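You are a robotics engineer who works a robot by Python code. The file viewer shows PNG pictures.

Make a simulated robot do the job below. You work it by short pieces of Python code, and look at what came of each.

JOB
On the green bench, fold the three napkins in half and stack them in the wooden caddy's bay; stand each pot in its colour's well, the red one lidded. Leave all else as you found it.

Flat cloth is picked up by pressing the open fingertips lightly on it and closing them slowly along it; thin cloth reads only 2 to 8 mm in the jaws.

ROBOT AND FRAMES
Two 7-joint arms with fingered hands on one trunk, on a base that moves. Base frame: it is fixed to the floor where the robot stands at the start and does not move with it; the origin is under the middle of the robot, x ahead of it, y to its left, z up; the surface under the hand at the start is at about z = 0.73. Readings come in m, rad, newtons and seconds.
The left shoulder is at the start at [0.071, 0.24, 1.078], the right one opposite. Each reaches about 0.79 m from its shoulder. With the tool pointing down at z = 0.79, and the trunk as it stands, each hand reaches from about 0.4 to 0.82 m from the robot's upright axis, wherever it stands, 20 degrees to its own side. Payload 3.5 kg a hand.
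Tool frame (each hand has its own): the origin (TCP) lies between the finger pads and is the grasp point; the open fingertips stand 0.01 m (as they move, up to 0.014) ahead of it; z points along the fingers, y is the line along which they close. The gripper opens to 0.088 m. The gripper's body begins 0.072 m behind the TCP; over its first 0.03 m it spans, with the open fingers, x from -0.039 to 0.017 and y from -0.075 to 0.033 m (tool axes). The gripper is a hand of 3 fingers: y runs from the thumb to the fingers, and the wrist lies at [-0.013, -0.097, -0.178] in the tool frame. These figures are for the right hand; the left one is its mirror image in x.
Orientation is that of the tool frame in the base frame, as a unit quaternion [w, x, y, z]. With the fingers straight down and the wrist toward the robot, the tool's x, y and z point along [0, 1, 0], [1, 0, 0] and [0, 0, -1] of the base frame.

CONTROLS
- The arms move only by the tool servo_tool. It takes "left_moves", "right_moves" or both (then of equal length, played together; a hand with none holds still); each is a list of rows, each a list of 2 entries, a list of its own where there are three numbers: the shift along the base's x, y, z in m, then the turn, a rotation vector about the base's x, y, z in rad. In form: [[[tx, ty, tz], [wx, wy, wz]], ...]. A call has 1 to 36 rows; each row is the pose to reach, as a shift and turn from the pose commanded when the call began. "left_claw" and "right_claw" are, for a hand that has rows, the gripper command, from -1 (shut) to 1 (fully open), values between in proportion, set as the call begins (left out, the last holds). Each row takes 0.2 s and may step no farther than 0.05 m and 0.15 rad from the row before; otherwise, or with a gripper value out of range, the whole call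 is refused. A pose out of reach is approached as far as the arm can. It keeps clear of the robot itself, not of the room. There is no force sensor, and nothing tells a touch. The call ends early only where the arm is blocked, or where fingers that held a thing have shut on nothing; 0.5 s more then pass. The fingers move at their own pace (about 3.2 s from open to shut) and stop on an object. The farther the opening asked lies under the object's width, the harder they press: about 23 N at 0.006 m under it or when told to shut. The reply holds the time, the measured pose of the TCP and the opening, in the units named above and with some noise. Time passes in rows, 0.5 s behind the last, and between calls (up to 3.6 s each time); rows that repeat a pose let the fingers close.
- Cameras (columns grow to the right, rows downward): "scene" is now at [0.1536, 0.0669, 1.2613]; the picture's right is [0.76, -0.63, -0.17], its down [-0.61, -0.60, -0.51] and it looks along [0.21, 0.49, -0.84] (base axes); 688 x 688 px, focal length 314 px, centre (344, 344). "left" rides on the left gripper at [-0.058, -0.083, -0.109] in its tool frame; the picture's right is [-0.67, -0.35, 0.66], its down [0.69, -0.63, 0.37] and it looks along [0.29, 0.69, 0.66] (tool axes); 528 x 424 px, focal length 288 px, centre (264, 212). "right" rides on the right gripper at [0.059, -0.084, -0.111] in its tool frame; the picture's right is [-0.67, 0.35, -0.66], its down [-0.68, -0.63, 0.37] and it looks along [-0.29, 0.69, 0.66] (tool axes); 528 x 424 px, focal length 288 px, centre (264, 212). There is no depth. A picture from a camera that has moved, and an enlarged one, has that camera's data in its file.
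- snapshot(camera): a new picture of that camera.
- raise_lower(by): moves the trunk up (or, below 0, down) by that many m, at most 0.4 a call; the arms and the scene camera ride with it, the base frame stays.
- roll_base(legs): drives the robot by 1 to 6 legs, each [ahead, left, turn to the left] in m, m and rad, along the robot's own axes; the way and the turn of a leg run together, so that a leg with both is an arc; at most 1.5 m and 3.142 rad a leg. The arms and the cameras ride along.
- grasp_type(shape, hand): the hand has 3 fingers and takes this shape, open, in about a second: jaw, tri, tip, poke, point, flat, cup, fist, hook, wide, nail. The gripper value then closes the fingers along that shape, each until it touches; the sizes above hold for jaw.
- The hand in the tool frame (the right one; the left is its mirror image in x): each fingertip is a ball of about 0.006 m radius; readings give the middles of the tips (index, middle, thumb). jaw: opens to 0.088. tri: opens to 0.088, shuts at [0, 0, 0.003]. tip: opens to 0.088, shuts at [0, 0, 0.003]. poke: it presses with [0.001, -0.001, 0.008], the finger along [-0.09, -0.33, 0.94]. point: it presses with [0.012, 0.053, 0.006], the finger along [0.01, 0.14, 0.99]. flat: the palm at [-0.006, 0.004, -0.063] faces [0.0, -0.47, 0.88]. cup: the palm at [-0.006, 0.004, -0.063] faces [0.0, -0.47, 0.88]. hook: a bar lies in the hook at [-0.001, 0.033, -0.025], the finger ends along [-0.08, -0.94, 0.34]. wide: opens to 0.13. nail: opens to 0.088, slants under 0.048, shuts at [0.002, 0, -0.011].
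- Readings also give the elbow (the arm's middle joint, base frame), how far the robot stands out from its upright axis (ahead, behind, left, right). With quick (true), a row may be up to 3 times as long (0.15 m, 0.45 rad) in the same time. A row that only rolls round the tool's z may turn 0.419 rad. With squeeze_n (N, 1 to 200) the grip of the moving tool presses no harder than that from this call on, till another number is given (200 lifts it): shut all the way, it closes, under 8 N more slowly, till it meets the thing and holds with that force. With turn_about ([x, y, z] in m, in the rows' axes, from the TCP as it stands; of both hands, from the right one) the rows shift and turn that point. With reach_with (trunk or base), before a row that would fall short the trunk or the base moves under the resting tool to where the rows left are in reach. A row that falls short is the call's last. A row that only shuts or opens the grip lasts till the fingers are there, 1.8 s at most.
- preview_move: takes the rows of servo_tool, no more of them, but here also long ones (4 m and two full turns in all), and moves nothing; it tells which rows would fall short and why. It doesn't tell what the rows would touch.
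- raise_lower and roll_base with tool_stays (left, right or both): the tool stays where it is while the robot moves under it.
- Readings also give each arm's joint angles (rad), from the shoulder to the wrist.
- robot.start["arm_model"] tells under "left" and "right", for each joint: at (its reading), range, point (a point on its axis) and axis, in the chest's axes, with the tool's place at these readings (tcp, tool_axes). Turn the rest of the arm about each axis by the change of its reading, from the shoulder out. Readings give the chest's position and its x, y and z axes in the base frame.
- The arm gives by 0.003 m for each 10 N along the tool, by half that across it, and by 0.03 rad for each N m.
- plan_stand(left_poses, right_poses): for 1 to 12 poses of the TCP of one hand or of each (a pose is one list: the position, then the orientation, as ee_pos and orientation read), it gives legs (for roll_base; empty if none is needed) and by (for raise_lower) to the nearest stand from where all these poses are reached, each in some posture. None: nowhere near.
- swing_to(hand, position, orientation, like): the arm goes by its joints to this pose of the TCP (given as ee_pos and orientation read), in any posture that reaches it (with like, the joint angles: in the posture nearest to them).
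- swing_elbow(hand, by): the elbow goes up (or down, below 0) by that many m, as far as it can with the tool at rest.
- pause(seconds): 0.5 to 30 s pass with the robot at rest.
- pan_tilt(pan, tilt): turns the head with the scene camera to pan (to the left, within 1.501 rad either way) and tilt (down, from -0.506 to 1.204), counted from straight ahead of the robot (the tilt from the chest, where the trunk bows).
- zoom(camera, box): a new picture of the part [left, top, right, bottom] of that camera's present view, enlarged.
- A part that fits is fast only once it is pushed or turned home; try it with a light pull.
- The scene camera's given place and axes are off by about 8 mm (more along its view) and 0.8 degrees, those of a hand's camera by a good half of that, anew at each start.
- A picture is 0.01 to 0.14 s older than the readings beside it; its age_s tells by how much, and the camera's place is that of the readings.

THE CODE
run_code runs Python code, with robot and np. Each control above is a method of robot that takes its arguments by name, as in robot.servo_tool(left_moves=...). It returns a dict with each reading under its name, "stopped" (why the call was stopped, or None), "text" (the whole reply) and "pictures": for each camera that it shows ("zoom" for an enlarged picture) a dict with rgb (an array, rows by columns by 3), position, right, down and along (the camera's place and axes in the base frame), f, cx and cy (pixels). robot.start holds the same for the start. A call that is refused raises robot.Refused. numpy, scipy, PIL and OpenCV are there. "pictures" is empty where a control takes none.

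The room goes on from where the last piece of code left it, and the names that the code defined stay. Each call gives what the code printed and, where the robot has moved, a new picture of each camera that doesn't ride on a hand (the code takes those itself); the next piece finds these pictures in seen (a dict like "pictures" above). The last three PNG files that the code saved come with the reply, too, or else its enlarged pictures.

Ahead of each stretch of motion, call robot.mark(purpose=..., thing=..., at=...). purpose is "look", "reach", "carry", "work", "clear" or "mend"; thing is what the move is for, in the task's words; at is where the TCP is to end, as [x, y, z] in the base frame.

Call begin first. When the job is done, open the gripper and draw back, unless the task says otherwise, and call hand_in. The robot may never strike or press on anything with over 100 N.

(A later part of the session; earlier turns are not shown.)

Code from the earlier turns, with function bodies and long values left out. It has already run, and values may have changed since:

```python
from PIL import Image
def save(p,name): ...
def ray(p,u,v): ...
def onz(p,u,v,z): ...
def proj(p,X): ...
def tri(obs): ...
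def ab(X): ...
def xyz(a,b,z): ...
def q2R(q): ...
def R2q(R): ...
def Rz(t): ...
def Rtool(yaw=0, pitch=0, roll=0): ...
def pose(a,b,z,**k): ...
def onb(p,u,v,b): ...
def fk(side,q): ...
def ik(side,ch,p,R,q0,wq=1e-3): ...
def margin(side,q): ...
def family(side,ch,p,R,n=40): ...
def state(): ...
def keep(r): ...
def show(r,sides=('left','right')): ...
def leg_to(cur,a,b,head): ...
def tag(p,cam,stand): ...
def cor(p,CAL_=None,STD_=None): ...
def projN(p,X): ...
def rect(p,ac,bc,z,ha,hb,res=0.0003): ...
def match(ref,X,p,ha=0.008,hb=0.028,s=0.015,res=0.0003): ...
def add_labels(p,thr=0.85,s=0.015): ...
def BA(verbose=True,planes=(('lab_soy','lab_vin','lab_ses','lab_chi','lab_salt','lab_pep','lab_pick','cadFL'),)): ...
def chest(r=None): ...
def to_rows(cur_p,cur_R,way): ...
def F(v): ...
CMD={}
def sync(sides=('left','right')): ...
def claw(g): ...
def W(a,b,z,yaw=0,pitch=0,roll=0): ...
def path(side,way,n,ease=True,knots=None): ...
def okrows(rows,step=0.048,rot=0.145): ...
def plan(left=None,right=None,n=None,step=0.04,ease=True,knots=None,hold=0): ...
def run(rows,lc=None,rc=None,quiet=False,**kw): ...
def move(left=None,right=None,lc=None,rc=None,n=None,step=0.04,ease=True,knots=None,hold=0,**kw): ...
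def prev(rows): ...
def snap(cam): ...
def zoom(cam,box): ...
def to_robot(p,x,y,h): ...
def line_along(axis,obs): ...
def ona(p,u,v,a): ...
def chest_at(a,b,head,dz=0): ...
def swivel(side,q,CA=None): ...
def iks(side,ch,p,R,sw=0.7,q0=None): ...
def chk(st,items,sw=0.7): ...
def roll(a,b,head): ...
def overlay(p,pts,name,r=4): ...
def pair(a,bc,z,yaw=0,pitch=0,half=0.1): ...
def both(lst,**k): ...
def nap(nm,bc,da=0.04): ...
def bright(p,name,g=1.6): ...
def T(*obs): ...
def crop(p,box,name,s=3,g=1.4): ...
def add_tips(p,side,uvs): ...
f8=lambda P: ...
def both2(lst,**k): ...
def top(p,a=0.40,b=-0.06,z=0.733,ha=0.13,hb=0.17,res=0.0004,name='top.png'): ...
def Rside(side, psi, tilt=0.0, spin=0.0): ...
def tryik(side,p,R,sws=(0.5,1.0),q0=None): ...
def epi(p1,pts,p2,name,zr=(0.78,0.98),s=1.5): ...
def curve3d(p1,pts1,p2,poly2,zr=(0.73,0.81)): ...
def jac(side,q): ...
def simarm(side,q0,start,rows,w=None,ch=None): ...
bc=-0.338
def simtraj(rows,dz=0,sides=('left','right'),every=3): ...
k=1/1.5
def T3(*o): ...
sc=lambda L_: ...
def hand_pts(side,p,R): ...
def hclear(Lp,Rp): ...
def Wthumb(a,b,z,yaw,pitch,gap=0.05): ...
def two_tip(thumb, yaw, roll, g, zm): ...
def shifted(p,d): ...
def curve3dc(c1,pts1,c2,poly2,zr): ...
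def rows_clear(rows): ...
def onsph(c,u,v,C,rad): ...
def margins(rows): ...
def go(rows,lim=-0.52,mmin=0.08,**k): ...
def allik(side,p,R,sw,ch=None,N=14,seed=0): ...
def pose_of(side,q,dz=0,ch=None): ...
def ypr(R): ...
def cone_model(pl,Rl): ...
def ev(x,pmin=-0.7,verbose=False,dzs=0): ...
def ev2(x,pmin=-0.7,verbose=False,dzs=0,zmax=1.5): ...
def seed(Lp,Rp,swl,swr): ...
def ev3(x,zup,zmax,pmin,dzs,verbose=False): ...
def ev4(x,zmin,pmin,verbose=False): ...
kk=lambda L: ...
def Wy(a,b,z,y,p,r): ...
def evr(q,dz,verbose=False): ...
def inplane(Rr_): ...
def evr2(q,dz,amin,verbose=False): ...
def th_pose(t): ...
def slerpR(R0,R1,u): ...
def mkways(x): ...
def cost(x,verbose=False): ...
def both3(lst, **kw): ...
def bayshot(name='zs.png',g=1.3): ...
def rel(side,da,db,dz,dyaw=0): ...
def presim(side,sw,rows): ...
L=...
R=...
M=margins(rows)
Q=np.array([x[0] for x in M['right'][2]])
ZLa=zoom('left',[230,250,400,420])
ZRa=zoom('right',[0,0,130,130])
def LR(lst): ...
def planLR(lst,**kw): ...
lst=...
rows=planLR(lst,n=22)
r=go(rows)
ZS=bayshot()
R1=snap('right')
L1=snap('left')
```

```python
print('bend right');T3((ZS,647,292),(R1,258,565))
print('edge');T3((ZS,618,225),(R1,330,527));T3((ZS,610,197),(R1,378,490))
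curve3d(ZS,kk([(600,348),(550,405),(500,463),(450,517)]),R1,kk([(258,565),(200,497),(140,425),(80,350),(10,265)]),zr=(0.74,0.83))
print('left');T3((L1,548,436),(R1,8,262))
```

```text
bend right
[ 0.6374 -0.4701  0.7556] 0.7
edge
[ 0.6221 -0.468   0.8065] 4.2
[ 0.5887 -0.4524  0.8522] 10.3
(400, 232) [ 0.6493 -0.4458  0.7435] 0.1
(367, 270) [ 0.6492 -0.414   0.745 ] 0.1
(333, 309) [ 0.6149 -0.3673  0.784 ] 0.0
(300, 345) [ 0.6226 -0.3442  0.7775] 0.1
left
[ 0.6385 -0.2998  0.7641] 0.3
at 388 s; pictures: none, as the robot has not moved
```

```python
lst=[(0.603,0.817,0.598,0.84,0.5,-0.18,0.26),(0.588,0.797,0.578,0.81,0.5,-0.16,0.27),(0.577,0.779,0.568,0.781,0.5,-0.15,0.27)]
rows=planLR(lst,n=12);print(max(d for c,d in rows_clear(rows)))
robot.mark(purpose='carry',thing='orange napkin',at=F(xyz(0.577,-0.279,0.779)))
r=go(rows)
ZS=bayshot();R1=snap('right');bright(R1,'r.png',1.3);L1=snap('left');bright(L1,'l.png',1.3)
```

```text
0.169
{'left': ('margin 0.41', 'elbow b min 0.023', [1.16, 0.01, -1.41, 0.96, 0.31, -1.53, 2.27]), 'right': ('margin 0.76', 'elbow b min -0.423', [0.53, 0.36, 0.01, 1.2, 1.39, -0.83, -0.73])}
left rows 12 err mm [-0.1  0.4 -0.1] tips [[-0.0047, -0.0026, 0.0015], [0.0089, -0.0041, 0.0016], [-0.0013, -0.0106, 0.0019]]
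right rows 12 err mm [-0.4  0.5 -0.4] tips [[0.0056, 0.0011, 0.002], [-0.0106, -0.0023, 0.0029], [-0.0001, -0.0078, 0.0022]]
left ab [ 0.5769 -0.2786  0.7789] yaw,pitch,roll [-0.154  0.496 -0.002] gap 0.0 elbow [0.38  0.028 0.999] q [1.161, 0.012, -1.417, 0.965, 0.314, -1.529, 2.265]
right ab [ 0.5676 -0.4455  0.7806] yaw,pitch,roll [ 0.272  0.499 -0.002] gap 0.0 elbow [ 0.133 -0.41   0.911] q [0.532, 0.365, 0.003, 1.197, 1.403, -0.827, -0.737]
t 390.6 base [ 0.0417 -0.0323] -0.308 chest [ 0.0485 -0.0374  1.1611] [0.9896, 0.0649, -0.1284] out [0.66, 0.26, 0.31, 0.39]
left joints allow a turn about the tool's z of : [2.269, -0.349]
right joints allow a turn about the tool's z of : [1.047, -1.047]
at 391 s; pictures: scene, zs.png, r.png, l.png
```

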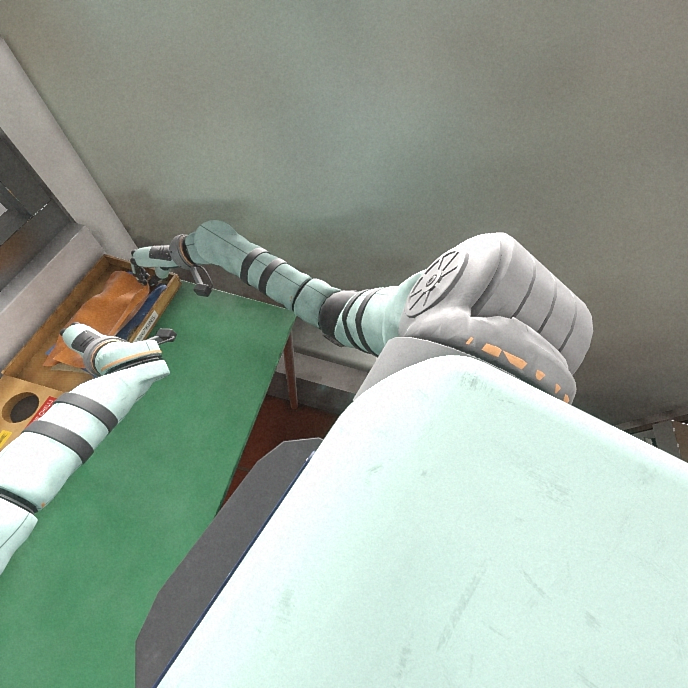

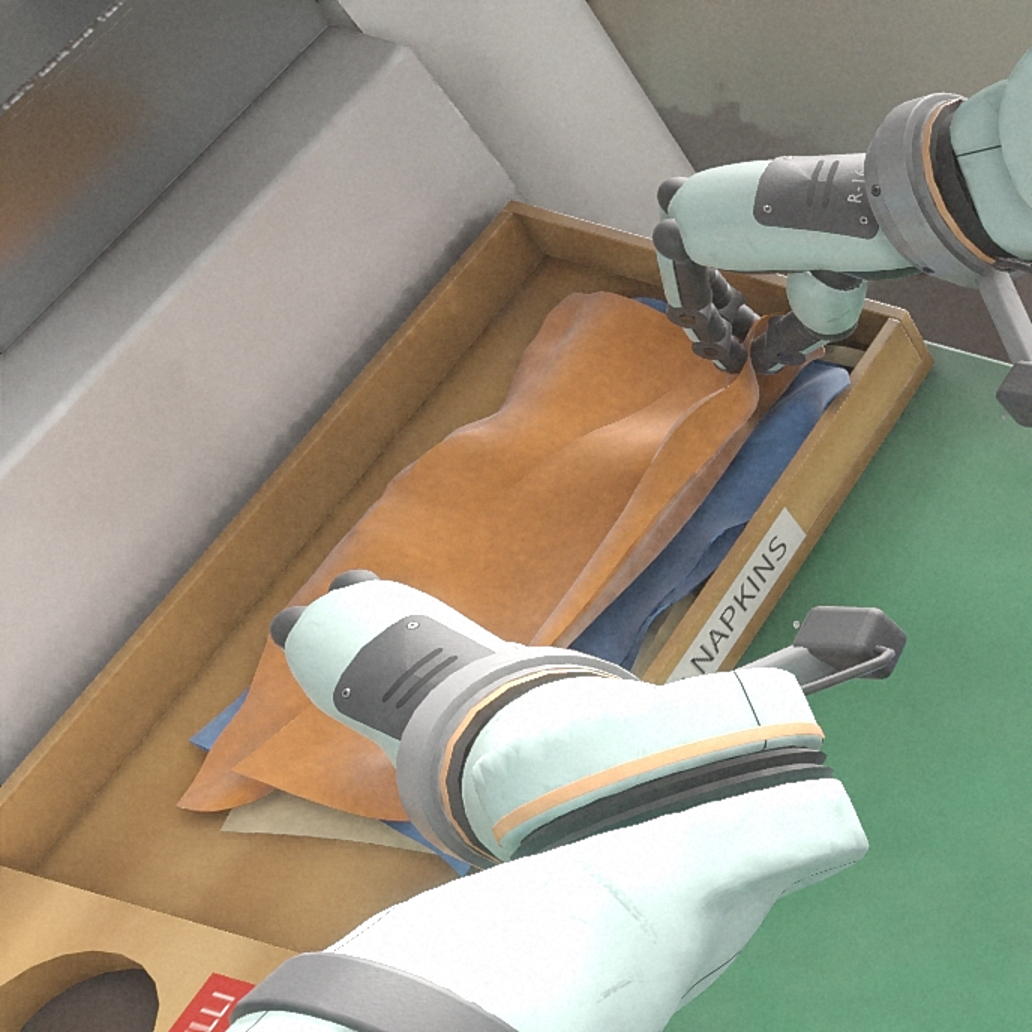

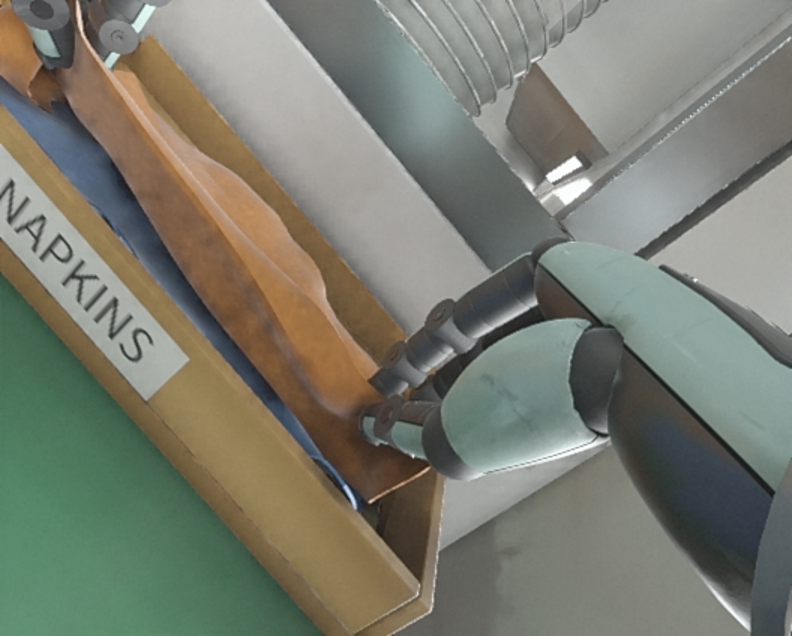

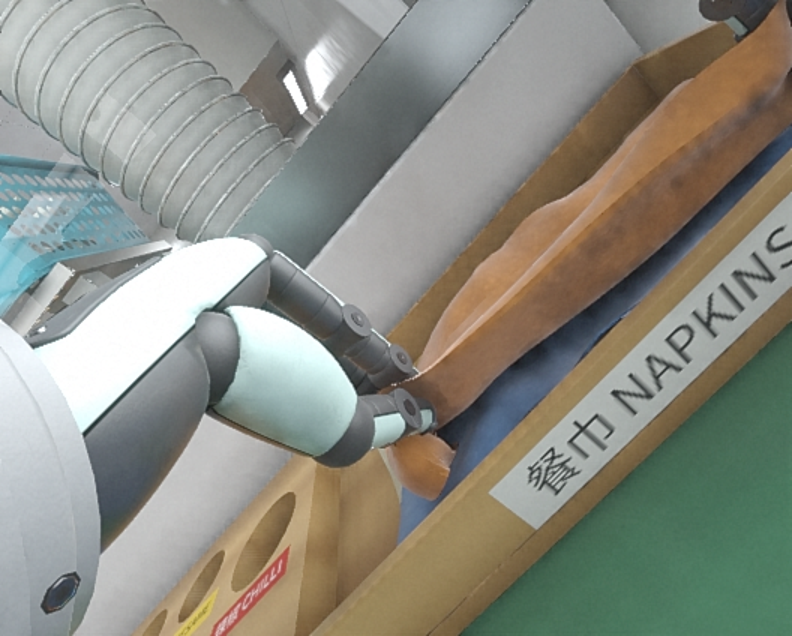

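```python
Z1=zoom('scene',[80,255,165,340]);Z2=zoom('scene',[35,300,120,385])
def stretch(p,name,s=1.5):
    im=p['rgb'].astype(float);g=im.mean(2);from scipy.ndimage import gaussian_filter as gf
    d=gf(g,1.2)-gf(g,14);o=np.clip(im*1.15+5*d[...,None],0,255).astype(np.uint8);Image.fromarray(o).resize((int(o.shape[1]*s),int(o.shape[0]*s)),Image.BICUBIC).save(name)
stretch(Z1,'z1.png');stretch(Z2,'z2.png')
for nm,(u,v,z) in dict(lowL=(178,805,0.745),topL=(233,770,0.755),low2=(270,640,0.75),low3=(385,495,0.755),low4=(500,410,0.755),low5=(555,310,0.748),lowR=(600,292,0.75),t1=(480,505,0.76),t2=(600,432,0.765),t3=(660,397,0.76)).items():
    print(nm,np.round(ab(onz(cor(ZS),u*k,v*k,z)),3))
```

```text
lowL [ 0.662 -0.226  0.745]
topL [ 0.645 -0.241  0.755]
low2 [ 0.671 -0.289  0.75 ]
low3 [ 0.669 -0.353  0.755]
low4 [ 0.655 -0.401  0.755]
low5 [ 0.671 -0.454  0.748]
lowR [ 0.659 -0.467  0.75 ]
t1 [ 0.631 -0.359  0.76 ]
t2 [ 0.607 -0.399  0.765]
t3 [ 0.6   -0.424  0.76 ]
at 391 s; pictures: z1.png, z2.png
```

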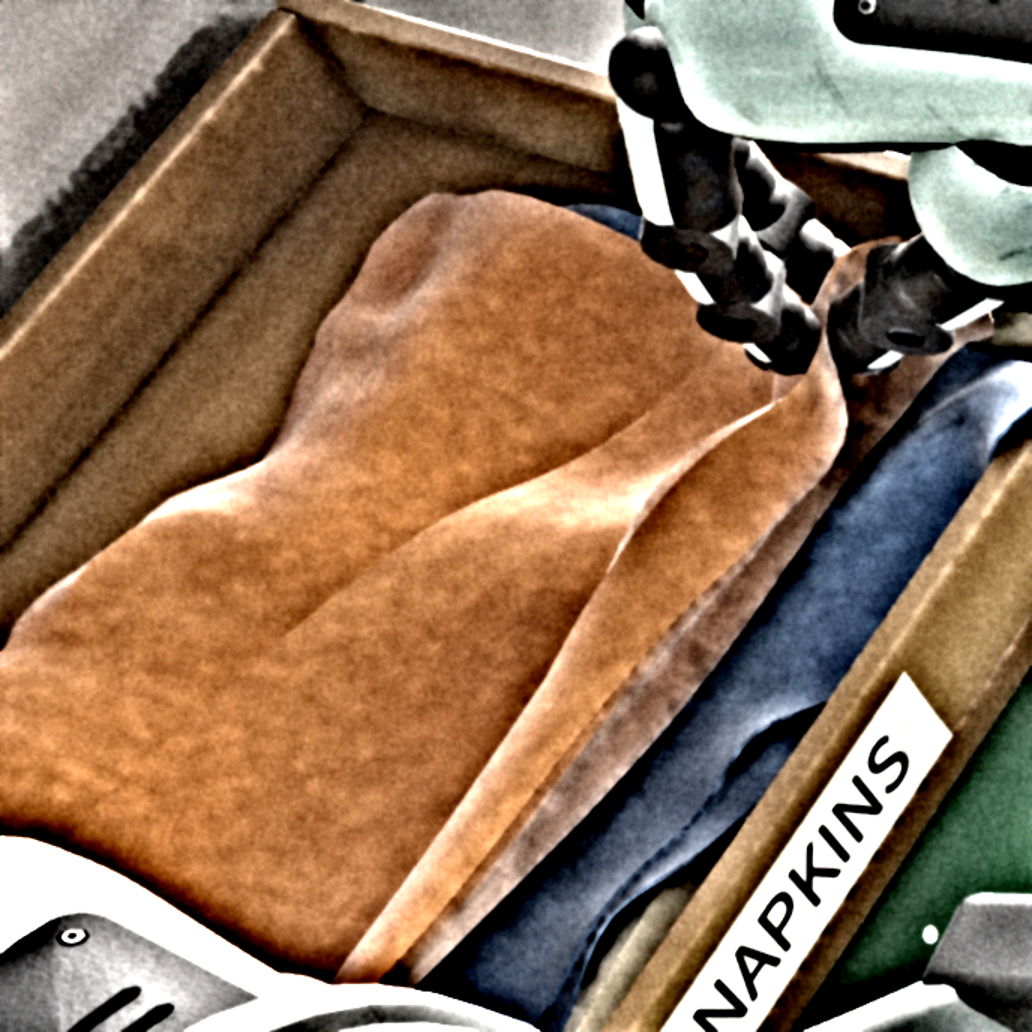

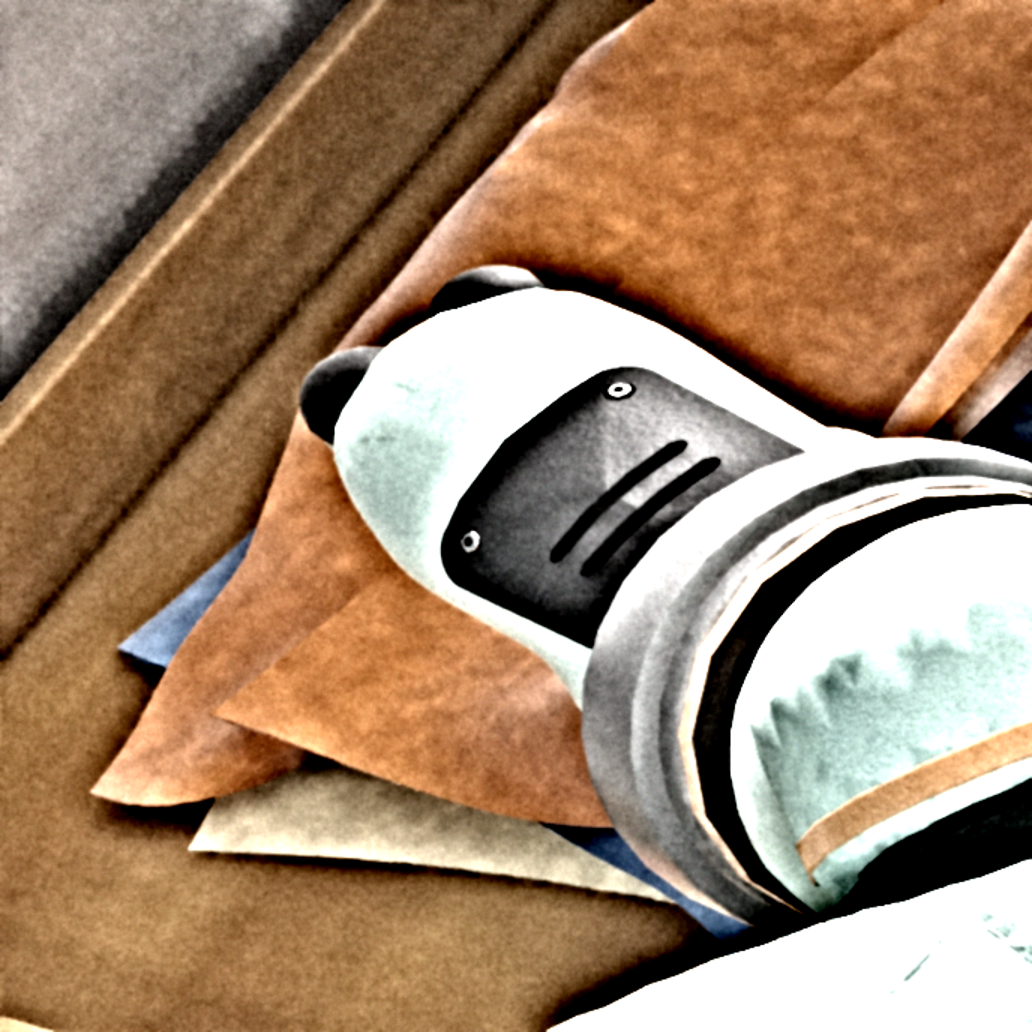

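```python
L=[W(0.588,-0.281,0.787,-0.15,0.5),W(0.603,-0.283,0.796,-0.15,0.55),W(0.616,-0.283,0.799,-0.15,0.58),W(0.613,-0.282,0.793,-0.15,0.58),W(0.604,-0.28,0.783,-0.15,0.55),W(0.598,-0.279,0.777,-0.15,0.5)]
R=[W(0.583,-0.445,0.805,0.27,0.55),W(0.62,-0.444,0.824,0.25,0.62),W(0.652,-0.443,0.820,0.24,0.66),W(0.642,-0.444,0.804,0.24,0.66),W(0.618,-0.445,0.787,0.25,0.6),W(0.606,-0.446,0.777,0.27,0.52)]
rows=plan(left=L,right=R,knots=[0,0.15,0.36,0.55,0.68,0.87,1],n=20);print(max(d for c,d in rows_clear(rows)));simtraj(rows,every=5)
robot.mark(purpose='work',thing='orange napkin',at=F(R[-1][0]))
r=go(rows)
ZS=bayshot();Z1=zoom('scene',[80,255,165,340]);Z2=zoom('scene',[35,300,120,385]);stretch(Z1,'z1.png');stretch(Z2,'z2.png')
```

```text
0.167
left 0 [ 0.579 -0.279  0.781] [ 1.16  0.01 -1.41  0.96  0.32 -1.53  2.26] [0.379 0.023 1.   ] m 0.41
left 5 [ 0.595 -0.282  0.792] [ 1.2   0.01 -1.41  0.92  0.31 -1.49  2.25] [0.383 0.019 1.008] m 0.41
left 10 [ 0.616 -0.283  0.799] [ 1.22 -0.01 -1.44  0.83  0.26 -1.43  2.27] [0.382 0.012 1.014] m 0.39
left 15 [ 0.605 -0.28   0.784] [ 1.2  -0.01 -1.45  0.84  0.27 -1.43  2.28] [0.378 0.014 1.007] m 0.39
left 19 [ 0.598 -0.279  0.777] [ 1.19 -0.01 -1.43  0.86  0.31 -1.43  2.24] [0.379 0.017 1.006] m 0.4
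right 0 [ 0.57  -0.446  0.786] [ 0.54  0.37  0.01  1.2   1.4  -0.83 -0.73] [ 0.133 -0.413  0.91 ] m 0.77
right 5 [ 0.6   -0.444  0.817] [ 0.61  0.35  0.03  1.15  1.44 -0.8  -0.78] [ 0.155 -0.411  0.92 ] m 0.75
right 10 [ 0.652 -0.443  0.819] [ 0.79  0.27  0.11  0.83  1.59 -0.72 -1.12] [ 0.208 -0.395  0.948] m 0.68
right 15 [ 0.62  -0.445  0.788] [ 0.69  0.29  0.08  0.92  1.56 -0.74 -1.06] [ 0.181 -0.397  0.929] m 0.69
right 19 [ 0.606 -0.446  0.777] [ 0.67  0.32  0.03  0.96  1.48 -0.78 -0.91] [ 0.174 -0.405  0.928] m 0.72
{'left': ('margin 0.39', 'elbow b min 0.012', [1.19, -0.01, -1.43, 0.86, 0.31, -1.43, 2.24]), 'right': ('margin 0.67', 'elbow b min -0.413', [0.67, 0.32, 0.03, 0.96, 1.48, -0.78, -0.91])}
left rows 20 err mm [-0.3  0.  -0.9] tips [[-0.0047, -0.0026, 0.0015], [0.0089, -0.0041, 0.0016], [-0.0013, -0.0106, 0.0019]]
right rows 20 err mm [ 0.4  0.4 -0.3] tips [[0.0056, 0.0011, 0.002], [-0.0106, -0.0023, 0.0029], [-0.0001, -0.0078, 0.0022]]
left ab [ 0.5977 -0.279   0.7761] yaw,pitch,roll [-0.15   0.5    0.001] gap 0.0 elbow [0.379 0.018 1.006] q [1.196, -0.01, -1.445, 0.852, 0.312, -1.431, 2.253]
right ab [ 0.6064 -0.4456  0.7767] yaw,pitch,roll [0.265 0.524 0.003] gap 0.0 elbow [ 0.174 -0.403  0.93 ] q [0.672, 0.325, 0.024, 0.958, 1.489, -0.775, -0.922]
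t 395.0 base [ 0.0417 -0.0323] -0.308 chest [ 0.0487 -0.0373  1.1611] [0.9896, 0.0649, -0.1285] out [0.69, 0.26, 0.31, 0.38]
left joints allow a turn about the tool's z of : [2.094, -0.349]
right joints allow a turn about the tool's z of : [1.047, -0.524]
at 395 s; pictures: scene, zs.png, z1.png, z2.png
```

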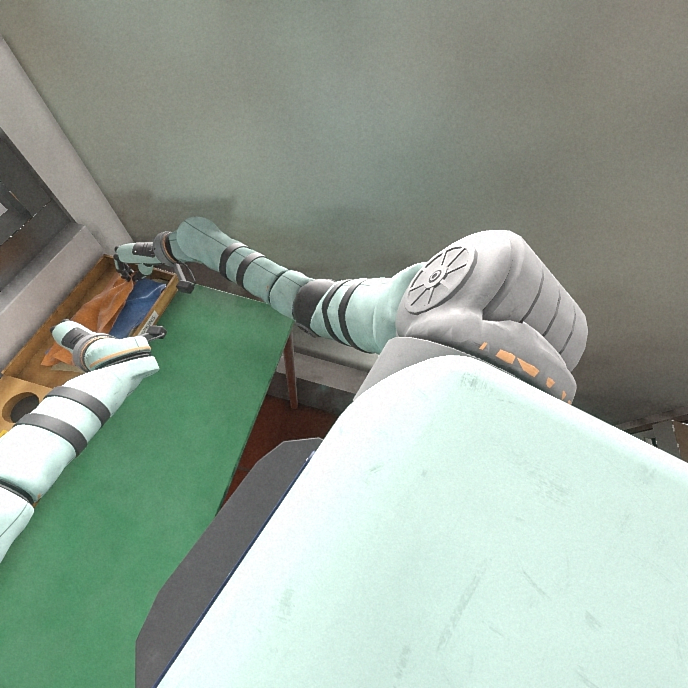

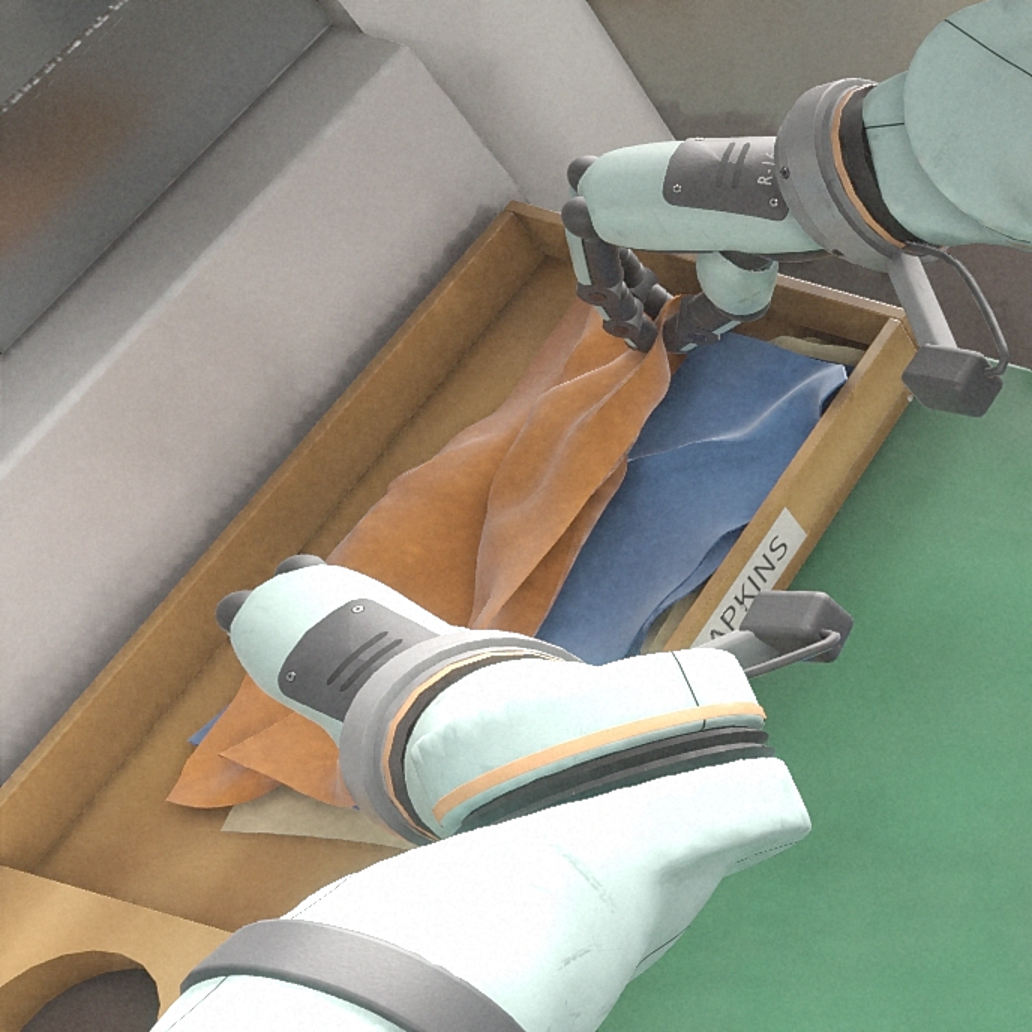

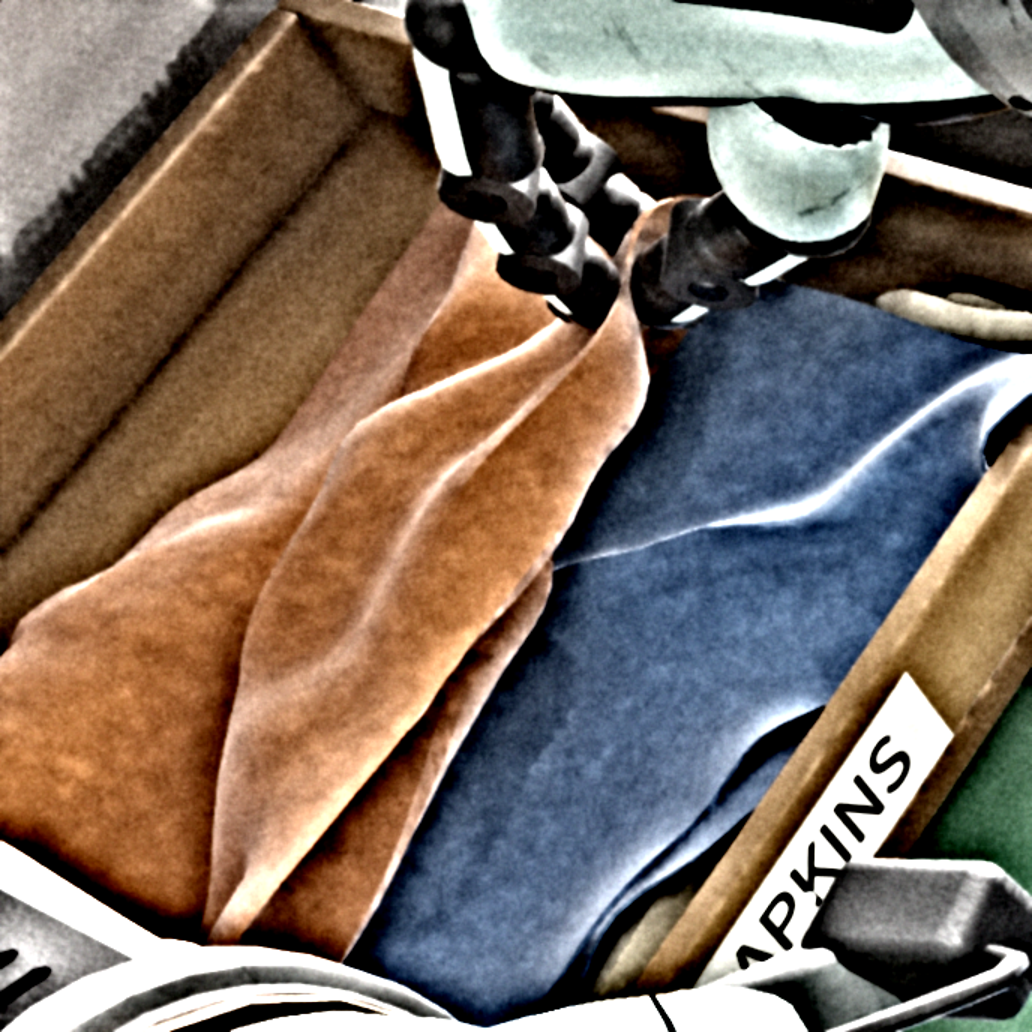

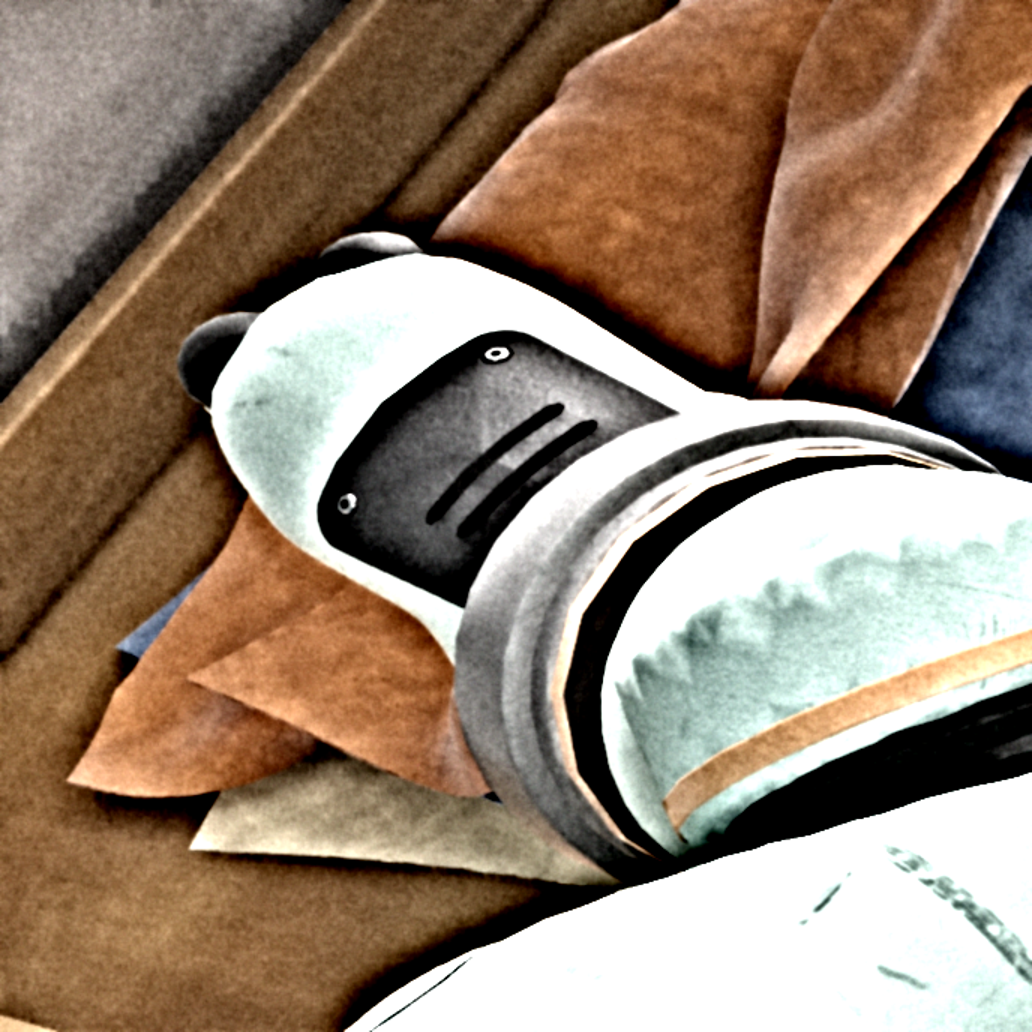

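```python
lst=[(0.61,0.81,0.612,0.82,0.5,-0.16,0.26),(0.625,0.868,0.625,0.89,0.5,-0.18,0.25),(0.585,0.908,0.585,0.932,0.5,-0.2,0.25),(0.525,0.905,0.525,0.93,0.5,-0.22,0.27),(0.503,0.885,0.503,0.91,0.5,-0.22,0.27)]
rows=planLR(lst,n=20);simtraj(rows,every=4);print(max(d for c,d in rows_clear(rows)))
robot.mark(purpose='mend',thing='orange napkin',at=F(xyz(0.503,-0.279,0.885)))
r=go(rows)
S1=snap('scene');c=proj(cor(S1),xyz(0.53,bc,0.80));ZS=zoom('scene',[c[0]-100,c[1]-100,c[0]+90,c[1]+90]);bright(ZS,'zs.png',1.3)
R1=snap('right');bright(R1,'r.png',1.3);L1=snap('left');bright(L1,'l.png',1.3)
```

```text
left 0 [ 0.6   -0.279  0.783] [ 1.2   0.   -1.43  0.87  0.33 -1.44  2.24] [0.382 0.018 1.009] m 0.41
left 4 [ 0.613 -0.279  0.82 ] [ 1.25  0.08 -1.38  0.99  0.38 -1.48  2.18] [0.401 0.029 1.025] m 0.48
left 8 [ 0.624 -0.279  0.872] [ 1.31  0.16 -1.31  1.13  0.47 -1.55  2.11] [0.421 0.042 1.047] m 0.56
left 12 [ 0.575 -0.279  0.908] [ 1.27  0.19 -1.24  1.39  0.55 -1.82  2.14] [0.423 0.054 1.041] m 0.59
left 16 [ 0.521 -0.279  0.904] [ 1.19  0.15 -1.23  1.53  0.55 -2.01  2.21] [0.408 0.053 1.016] m 0.55
left 19 [ 0.503 -0.279  0.885] [ 1.15  0.12 -1.26  1.53  0.52 -2.03  2.25] [0.398 0.051 1.003] m 0.52
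right 0 [ 0.607 -0.446  0.784] [ 0.67  0.34  0.01  0.99  1.46 -0.78 -0.86] [ 0.174 -0.408  0.93 ] m 0.74
right 4 [ 0.614 -0.446  0.832] [ 0.69  0.39 -0.03  1.12  1.33 -0.85 -0.58] [ 0.175 -0.421  0.938] m 0.79
right 8 [ 0.624 -0.446  0.895] [ 0.75  0.43 -0.04  1.23  1.26 -0.96 -0.35] [ 0.186 -0.434  0.955] m 0.83
right 12 [ 0.575 -0.446  0.932] [ 0.63  0.52 -0.01  1.54  1.27 -1.1  -0.12] [ 0.146 -0.454  0.943] m 0.92
right 16 [ 0.521 -0.446  0.929] [ 0.47  0.57  0.03  1.74  1.33 -1.14 -0.08] [ 0.097 -0.463  0.929] m 0.77
right 19 [ 0.503 -0.446  0.91 ] [ 0.4   0.56  0.04  1.78  1.33 -1.11 -0.12] [ 0.076 -0.458  0.919] m 0.74
0.169
{'left': ('margin 0.41', 'elbow b min 0.018', [1.15, 0.12, -1.26, 1.53, 0.52, -2.03, 2.25]), 'right': ('margin 0.74', 'elbow b min -0.463', [0.4, 0.56, 0.04, 1.78, 1.33, -1.11, -0.12])}
left rows 20 err mm [0.1 0.1 0.5] tips [[-0.0047, -0.0026, 0.0015], [0.0089, -0.0041, 0.0016], [-0.0013, -0.0106, 0.0019]]
right rows 20 err mm [-0.1  0.7  0.6] tips [[0.0056, 0.0011, 0.002], [-0.0106, -0.0023, 0.0029], [-0.0001, -0.0078, 0.0022]]
left ab [ 0.5031 -0.2789  0.8855] yaw,pitch,roll [-0.223  0.502 -0.001] gap 0.0 elbow [0.398 0.054 1.001] q [1.143, 0.117, -1.255, 1.531, 0.511, -2.033, 2.244]
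right ab [ 0.5029 -0.4453  0.9106] yaw,pitch,roll [0.272 0.503 0.002] gap 0.0 elbow [ 0.076 -0.453  0.918] q [0.396, 0.548, 0.058, 1.778, 1.333, -1.124, -0.133]
t 399.2 base [ 0.0417 -0.0323] -0.308 chest [ 0.0479 -0.0375  1.1607] [0.9896, 0.065, -0.1283] out [0.59, 0.26, 0.3, 0.46]
left joints allow a turn about the tool's z of : [1.92, -0.698]
right joints allow a turn about the tool's z of : [1.571, -4.014]
at 400 s; pictures: scene, zs.png, r.png, l.png
```

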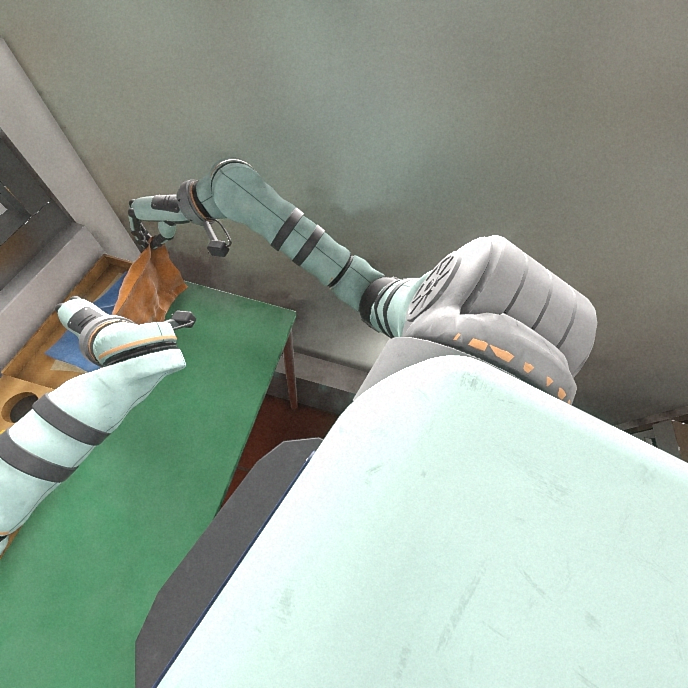

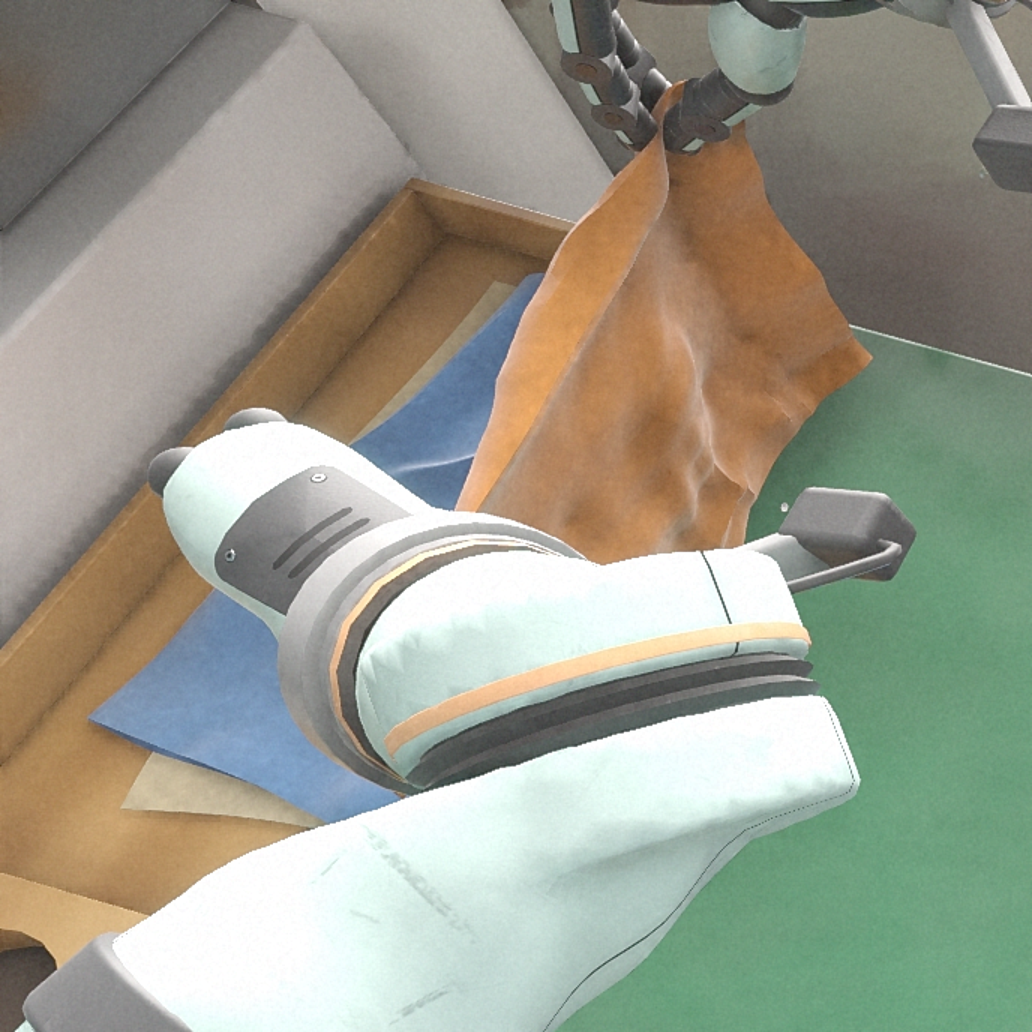

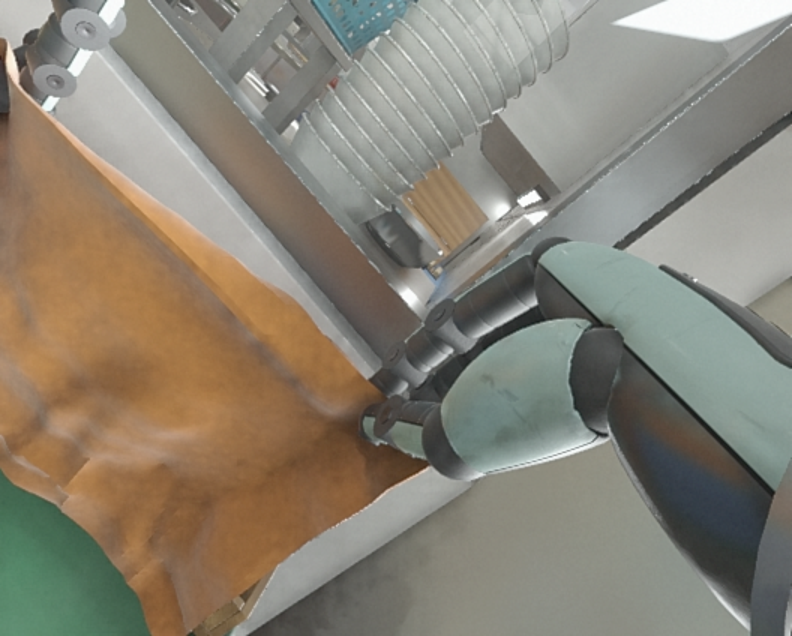

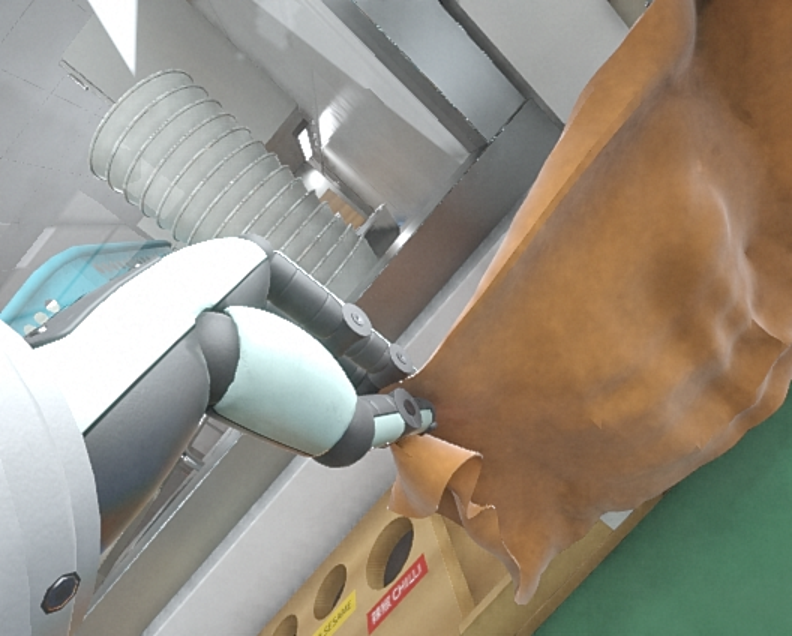

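```python
for z in (0.755,0.765,0.775): print('left corner',np.round(ab(onz(cor(L1),520*k,602*k,z)),3))
lst=[(0.512,0.864,0.512,0.891,0.5,-0.22,0.27),(0.556,0.852,0.565,0.879,0.5,-0.22,0.26),(0.594,0.826,0.614,0.848,0.5,-0.22,0.25),(0.614,0.792,0.642,0.797,0.5,-0.22,0.25)]
L,R=LR(lst);R=[(p+xyz(0,0.002,0),R_) for p,R_ in R]
rows=plan(left=L,right=R,knots=[0,0.14,0.43,0.72,1],n=16);print(max(d for c,d in rows_clear(rows)))
robot.mark(purpose='mend',thing='orange napkin',at=F(L[-1][0]))
r=go(rows)
ZS=bayshot();R1=snap('right');bright(R1,'r.png',1.3);L1=snap('left');bright(L1,'l.png',1.3)
```

```text
left corner [ 0.523 -0.228  0.755]
left corner [ 0.514 -0.232  0.765]
left corner [ 0.505 -0.237  0.775]
0.168
{'left': ('margin 0.47', 'elbow b min 0.028', [1.24, 0.07, -1.47, 0.93, 0.34, -1.35, 2.2]), 'right': ('margin 0.71', 'elbow b min -0.453', [0.81, 0.31, 0.02, 0.82, 1.42, -0.76, -0.88])}
left rows 16 err mm [ 0.3 -0.  -0.1] tips [[-0.0047, -0.0026, 0.0015], [0.0089, -0.0041, 0.0016], [-0.0013, -0.0106, 0.0019]]
right rows 16 err mm [ 0.4  1.1 -0.6] tips [[0.0056, 0.0011, 0.002], [-0.0106, -0.0023, 0.0029], [-0.0001, -0.0078, 0.0022]]
left ab [ 0.6143 -0.279   0.7919] yaw,pitch,roll [-0.22  0.5  -0.  ] gap 0.0 elbow [0.397 0.031 1.019] q [1.237, 0.066, -1.464, 0.925, 0.33, -1.354, 2.196]
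right ab [ 0.6424 -0.4429  0.7964] yaw,pitch,roll [0.252 0.499 0.   ] gap 0.0 elbow [ 0.211 -0.401  0.957] q [0.812, 0.316, 0.009, 0.813, 1.435, -0.752, -0.883]
t 403.6 base [ 0.0417 -0.0323] -0.308 chest [ 0.0491 -0.0373  1.161 ] [0.9895, 0.0649, -0.1289] out [0.73, 0.26, 0.31, 0.37]
left joints allow a turn about the tool's z of : [2.094, -0.524]
right joints allow a turn about the tool's z of : [2.269, -0.349]
at 404 s; pictures: scene, zs.png, r.png, l.png
```

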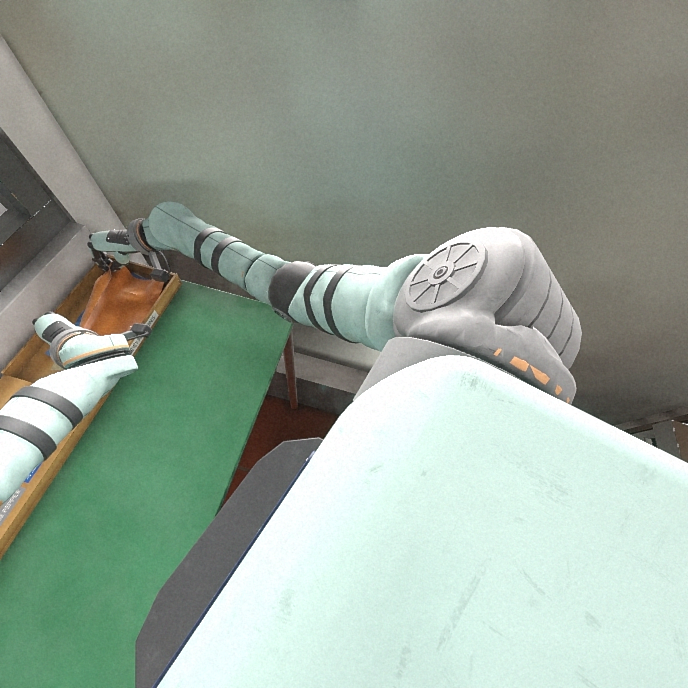

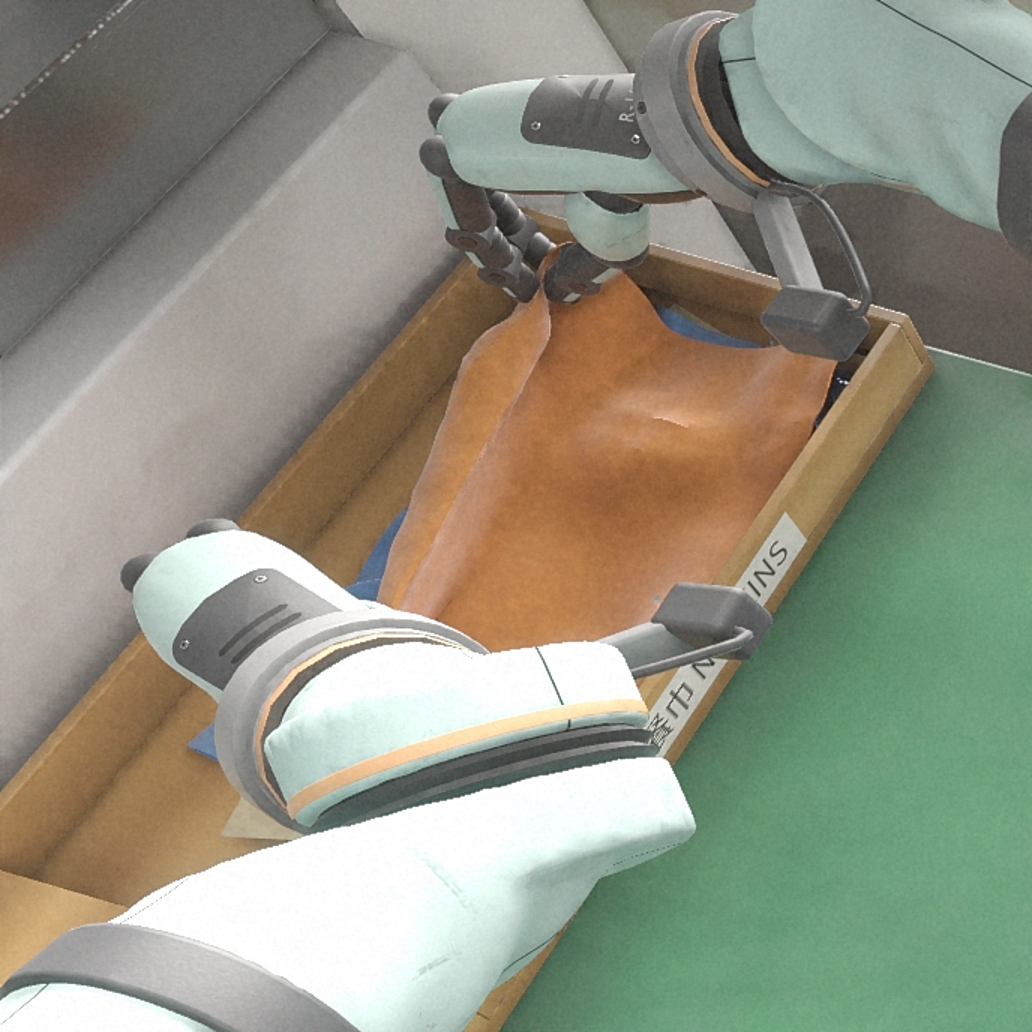

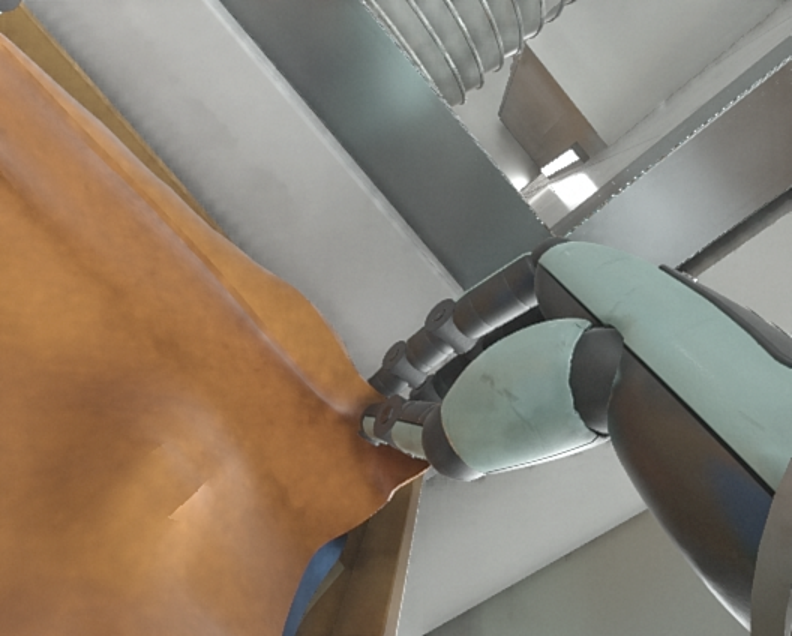

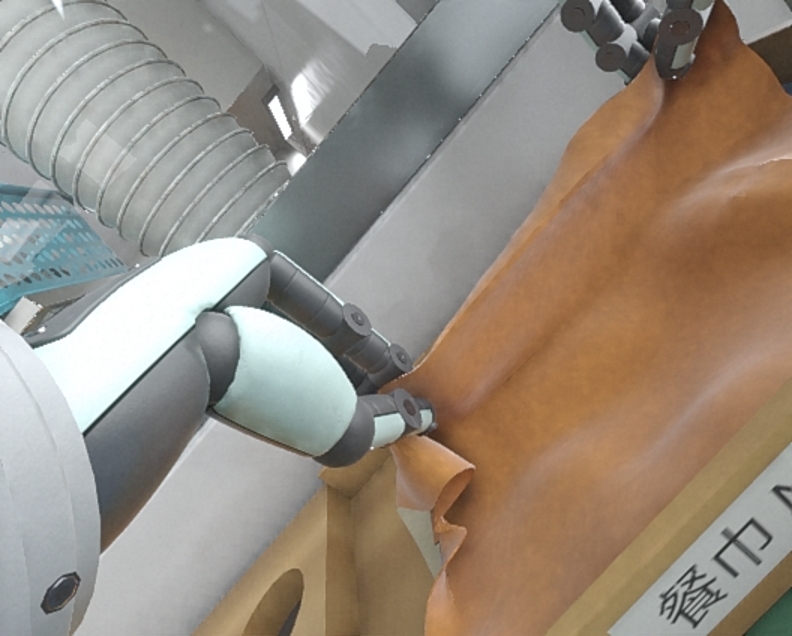

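```python
lst=[(0.585,0.84,0.60,0.852,0.5,-0.22,0.25),(0.545,0.892,0.548,0.917,0.5,-0.22,0.26),(0.51,0.893,0.51,0.918,0.5,-0.22,0.27),(0.498,0.875,0.498,0.90,0.5,-0.22,0.27),
     (0.508,0.858,0.508,0.884,0.5,-0.22,0.27),(0.54,0.836,0.545,0.857,0.5,-0.22,0.26),(0.57,0.806,0.585,0.818,0.5,-0.22,0.25),(0.592,0.784,0.617,0.786,0.5,-0.22,0.25)]
L,R=LR(lst);R=[(p+xyz(0,0.002,0),R_) for p,R_ in R]
rows=plan(left=L,right=R,knots=[0,0.12,0.26,0.36,0.46,0.56,0.7,0.85,1],n=30);print(max(d for c,d in rows_clear(rows)))
robot.mark(purpose='mend',thing='orange napkin',at=F(L[-1][0]))
r=go(rows)
ZS=bayshot();R1=snap('right');bright(R1,'r.png',1.3);L1=snap('left');bright(L1,'l.png',1.3)
```

```text
0.167
{'left': ('margin 0.47', 'elbow b min 0.031', [1.21, 0.06, -1.49, 0.99, 0.34, -1.43, 2.25]), 'right': ('margin 0.72', 'elbow b min -0.460', [0.71, 0.33, -0.0, 0.96, 1.41, -0.76, -0.82])}
left rows 30 err mm [ 0.7  0.2 -0.1] tips [[-0.0047, -0.0026, 0.0015], [0.0089, -0.0041, 0.0016], [-0.0013, -0.0106, 0.0019]]
right rows 30 err mm [-0.1  0.5 -0.2] tips [[0.0056, 0.0011, 0.002], [-0.0106, -0.0023, 0.0029], [-0.0001, -0.0078, 0.0022]]
left ab [ 0.5927 -0.2788  0.7839] yaw,pitch,roll [-0.222  0.5    0.   ] gap 0.0 elbow [0.395 0.032 1.014] q [1.223, 0.065, -1.503, 0.984, 0.353, -1.429, 2.257]
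right ab [ 0.6169 -0.4435  0.7858] yaw,pitch,roll [0.252 0.501 0.001] gap 0.0 elbow [ 0.183 -0.403  0.936] q [0.705, 0.328, 0.003, 0.955, 1.415, -0.768, -0.831]
t 409.9 base [ 0.0417 -0.0323] -0.308 chest [ 0.0489 -0.0373  1.1611] [0.9895, 0.0649, -0.1288] out [0.7, 0.26, 0.31, 0.38]
left joints allow a turn about the tool's z of : [2.094, -0.524]
right joints allow a turn about the tool's z of : [1.222, -0.524]
at 411 s; pictures: scene, zs.png, r.png, l.png
```

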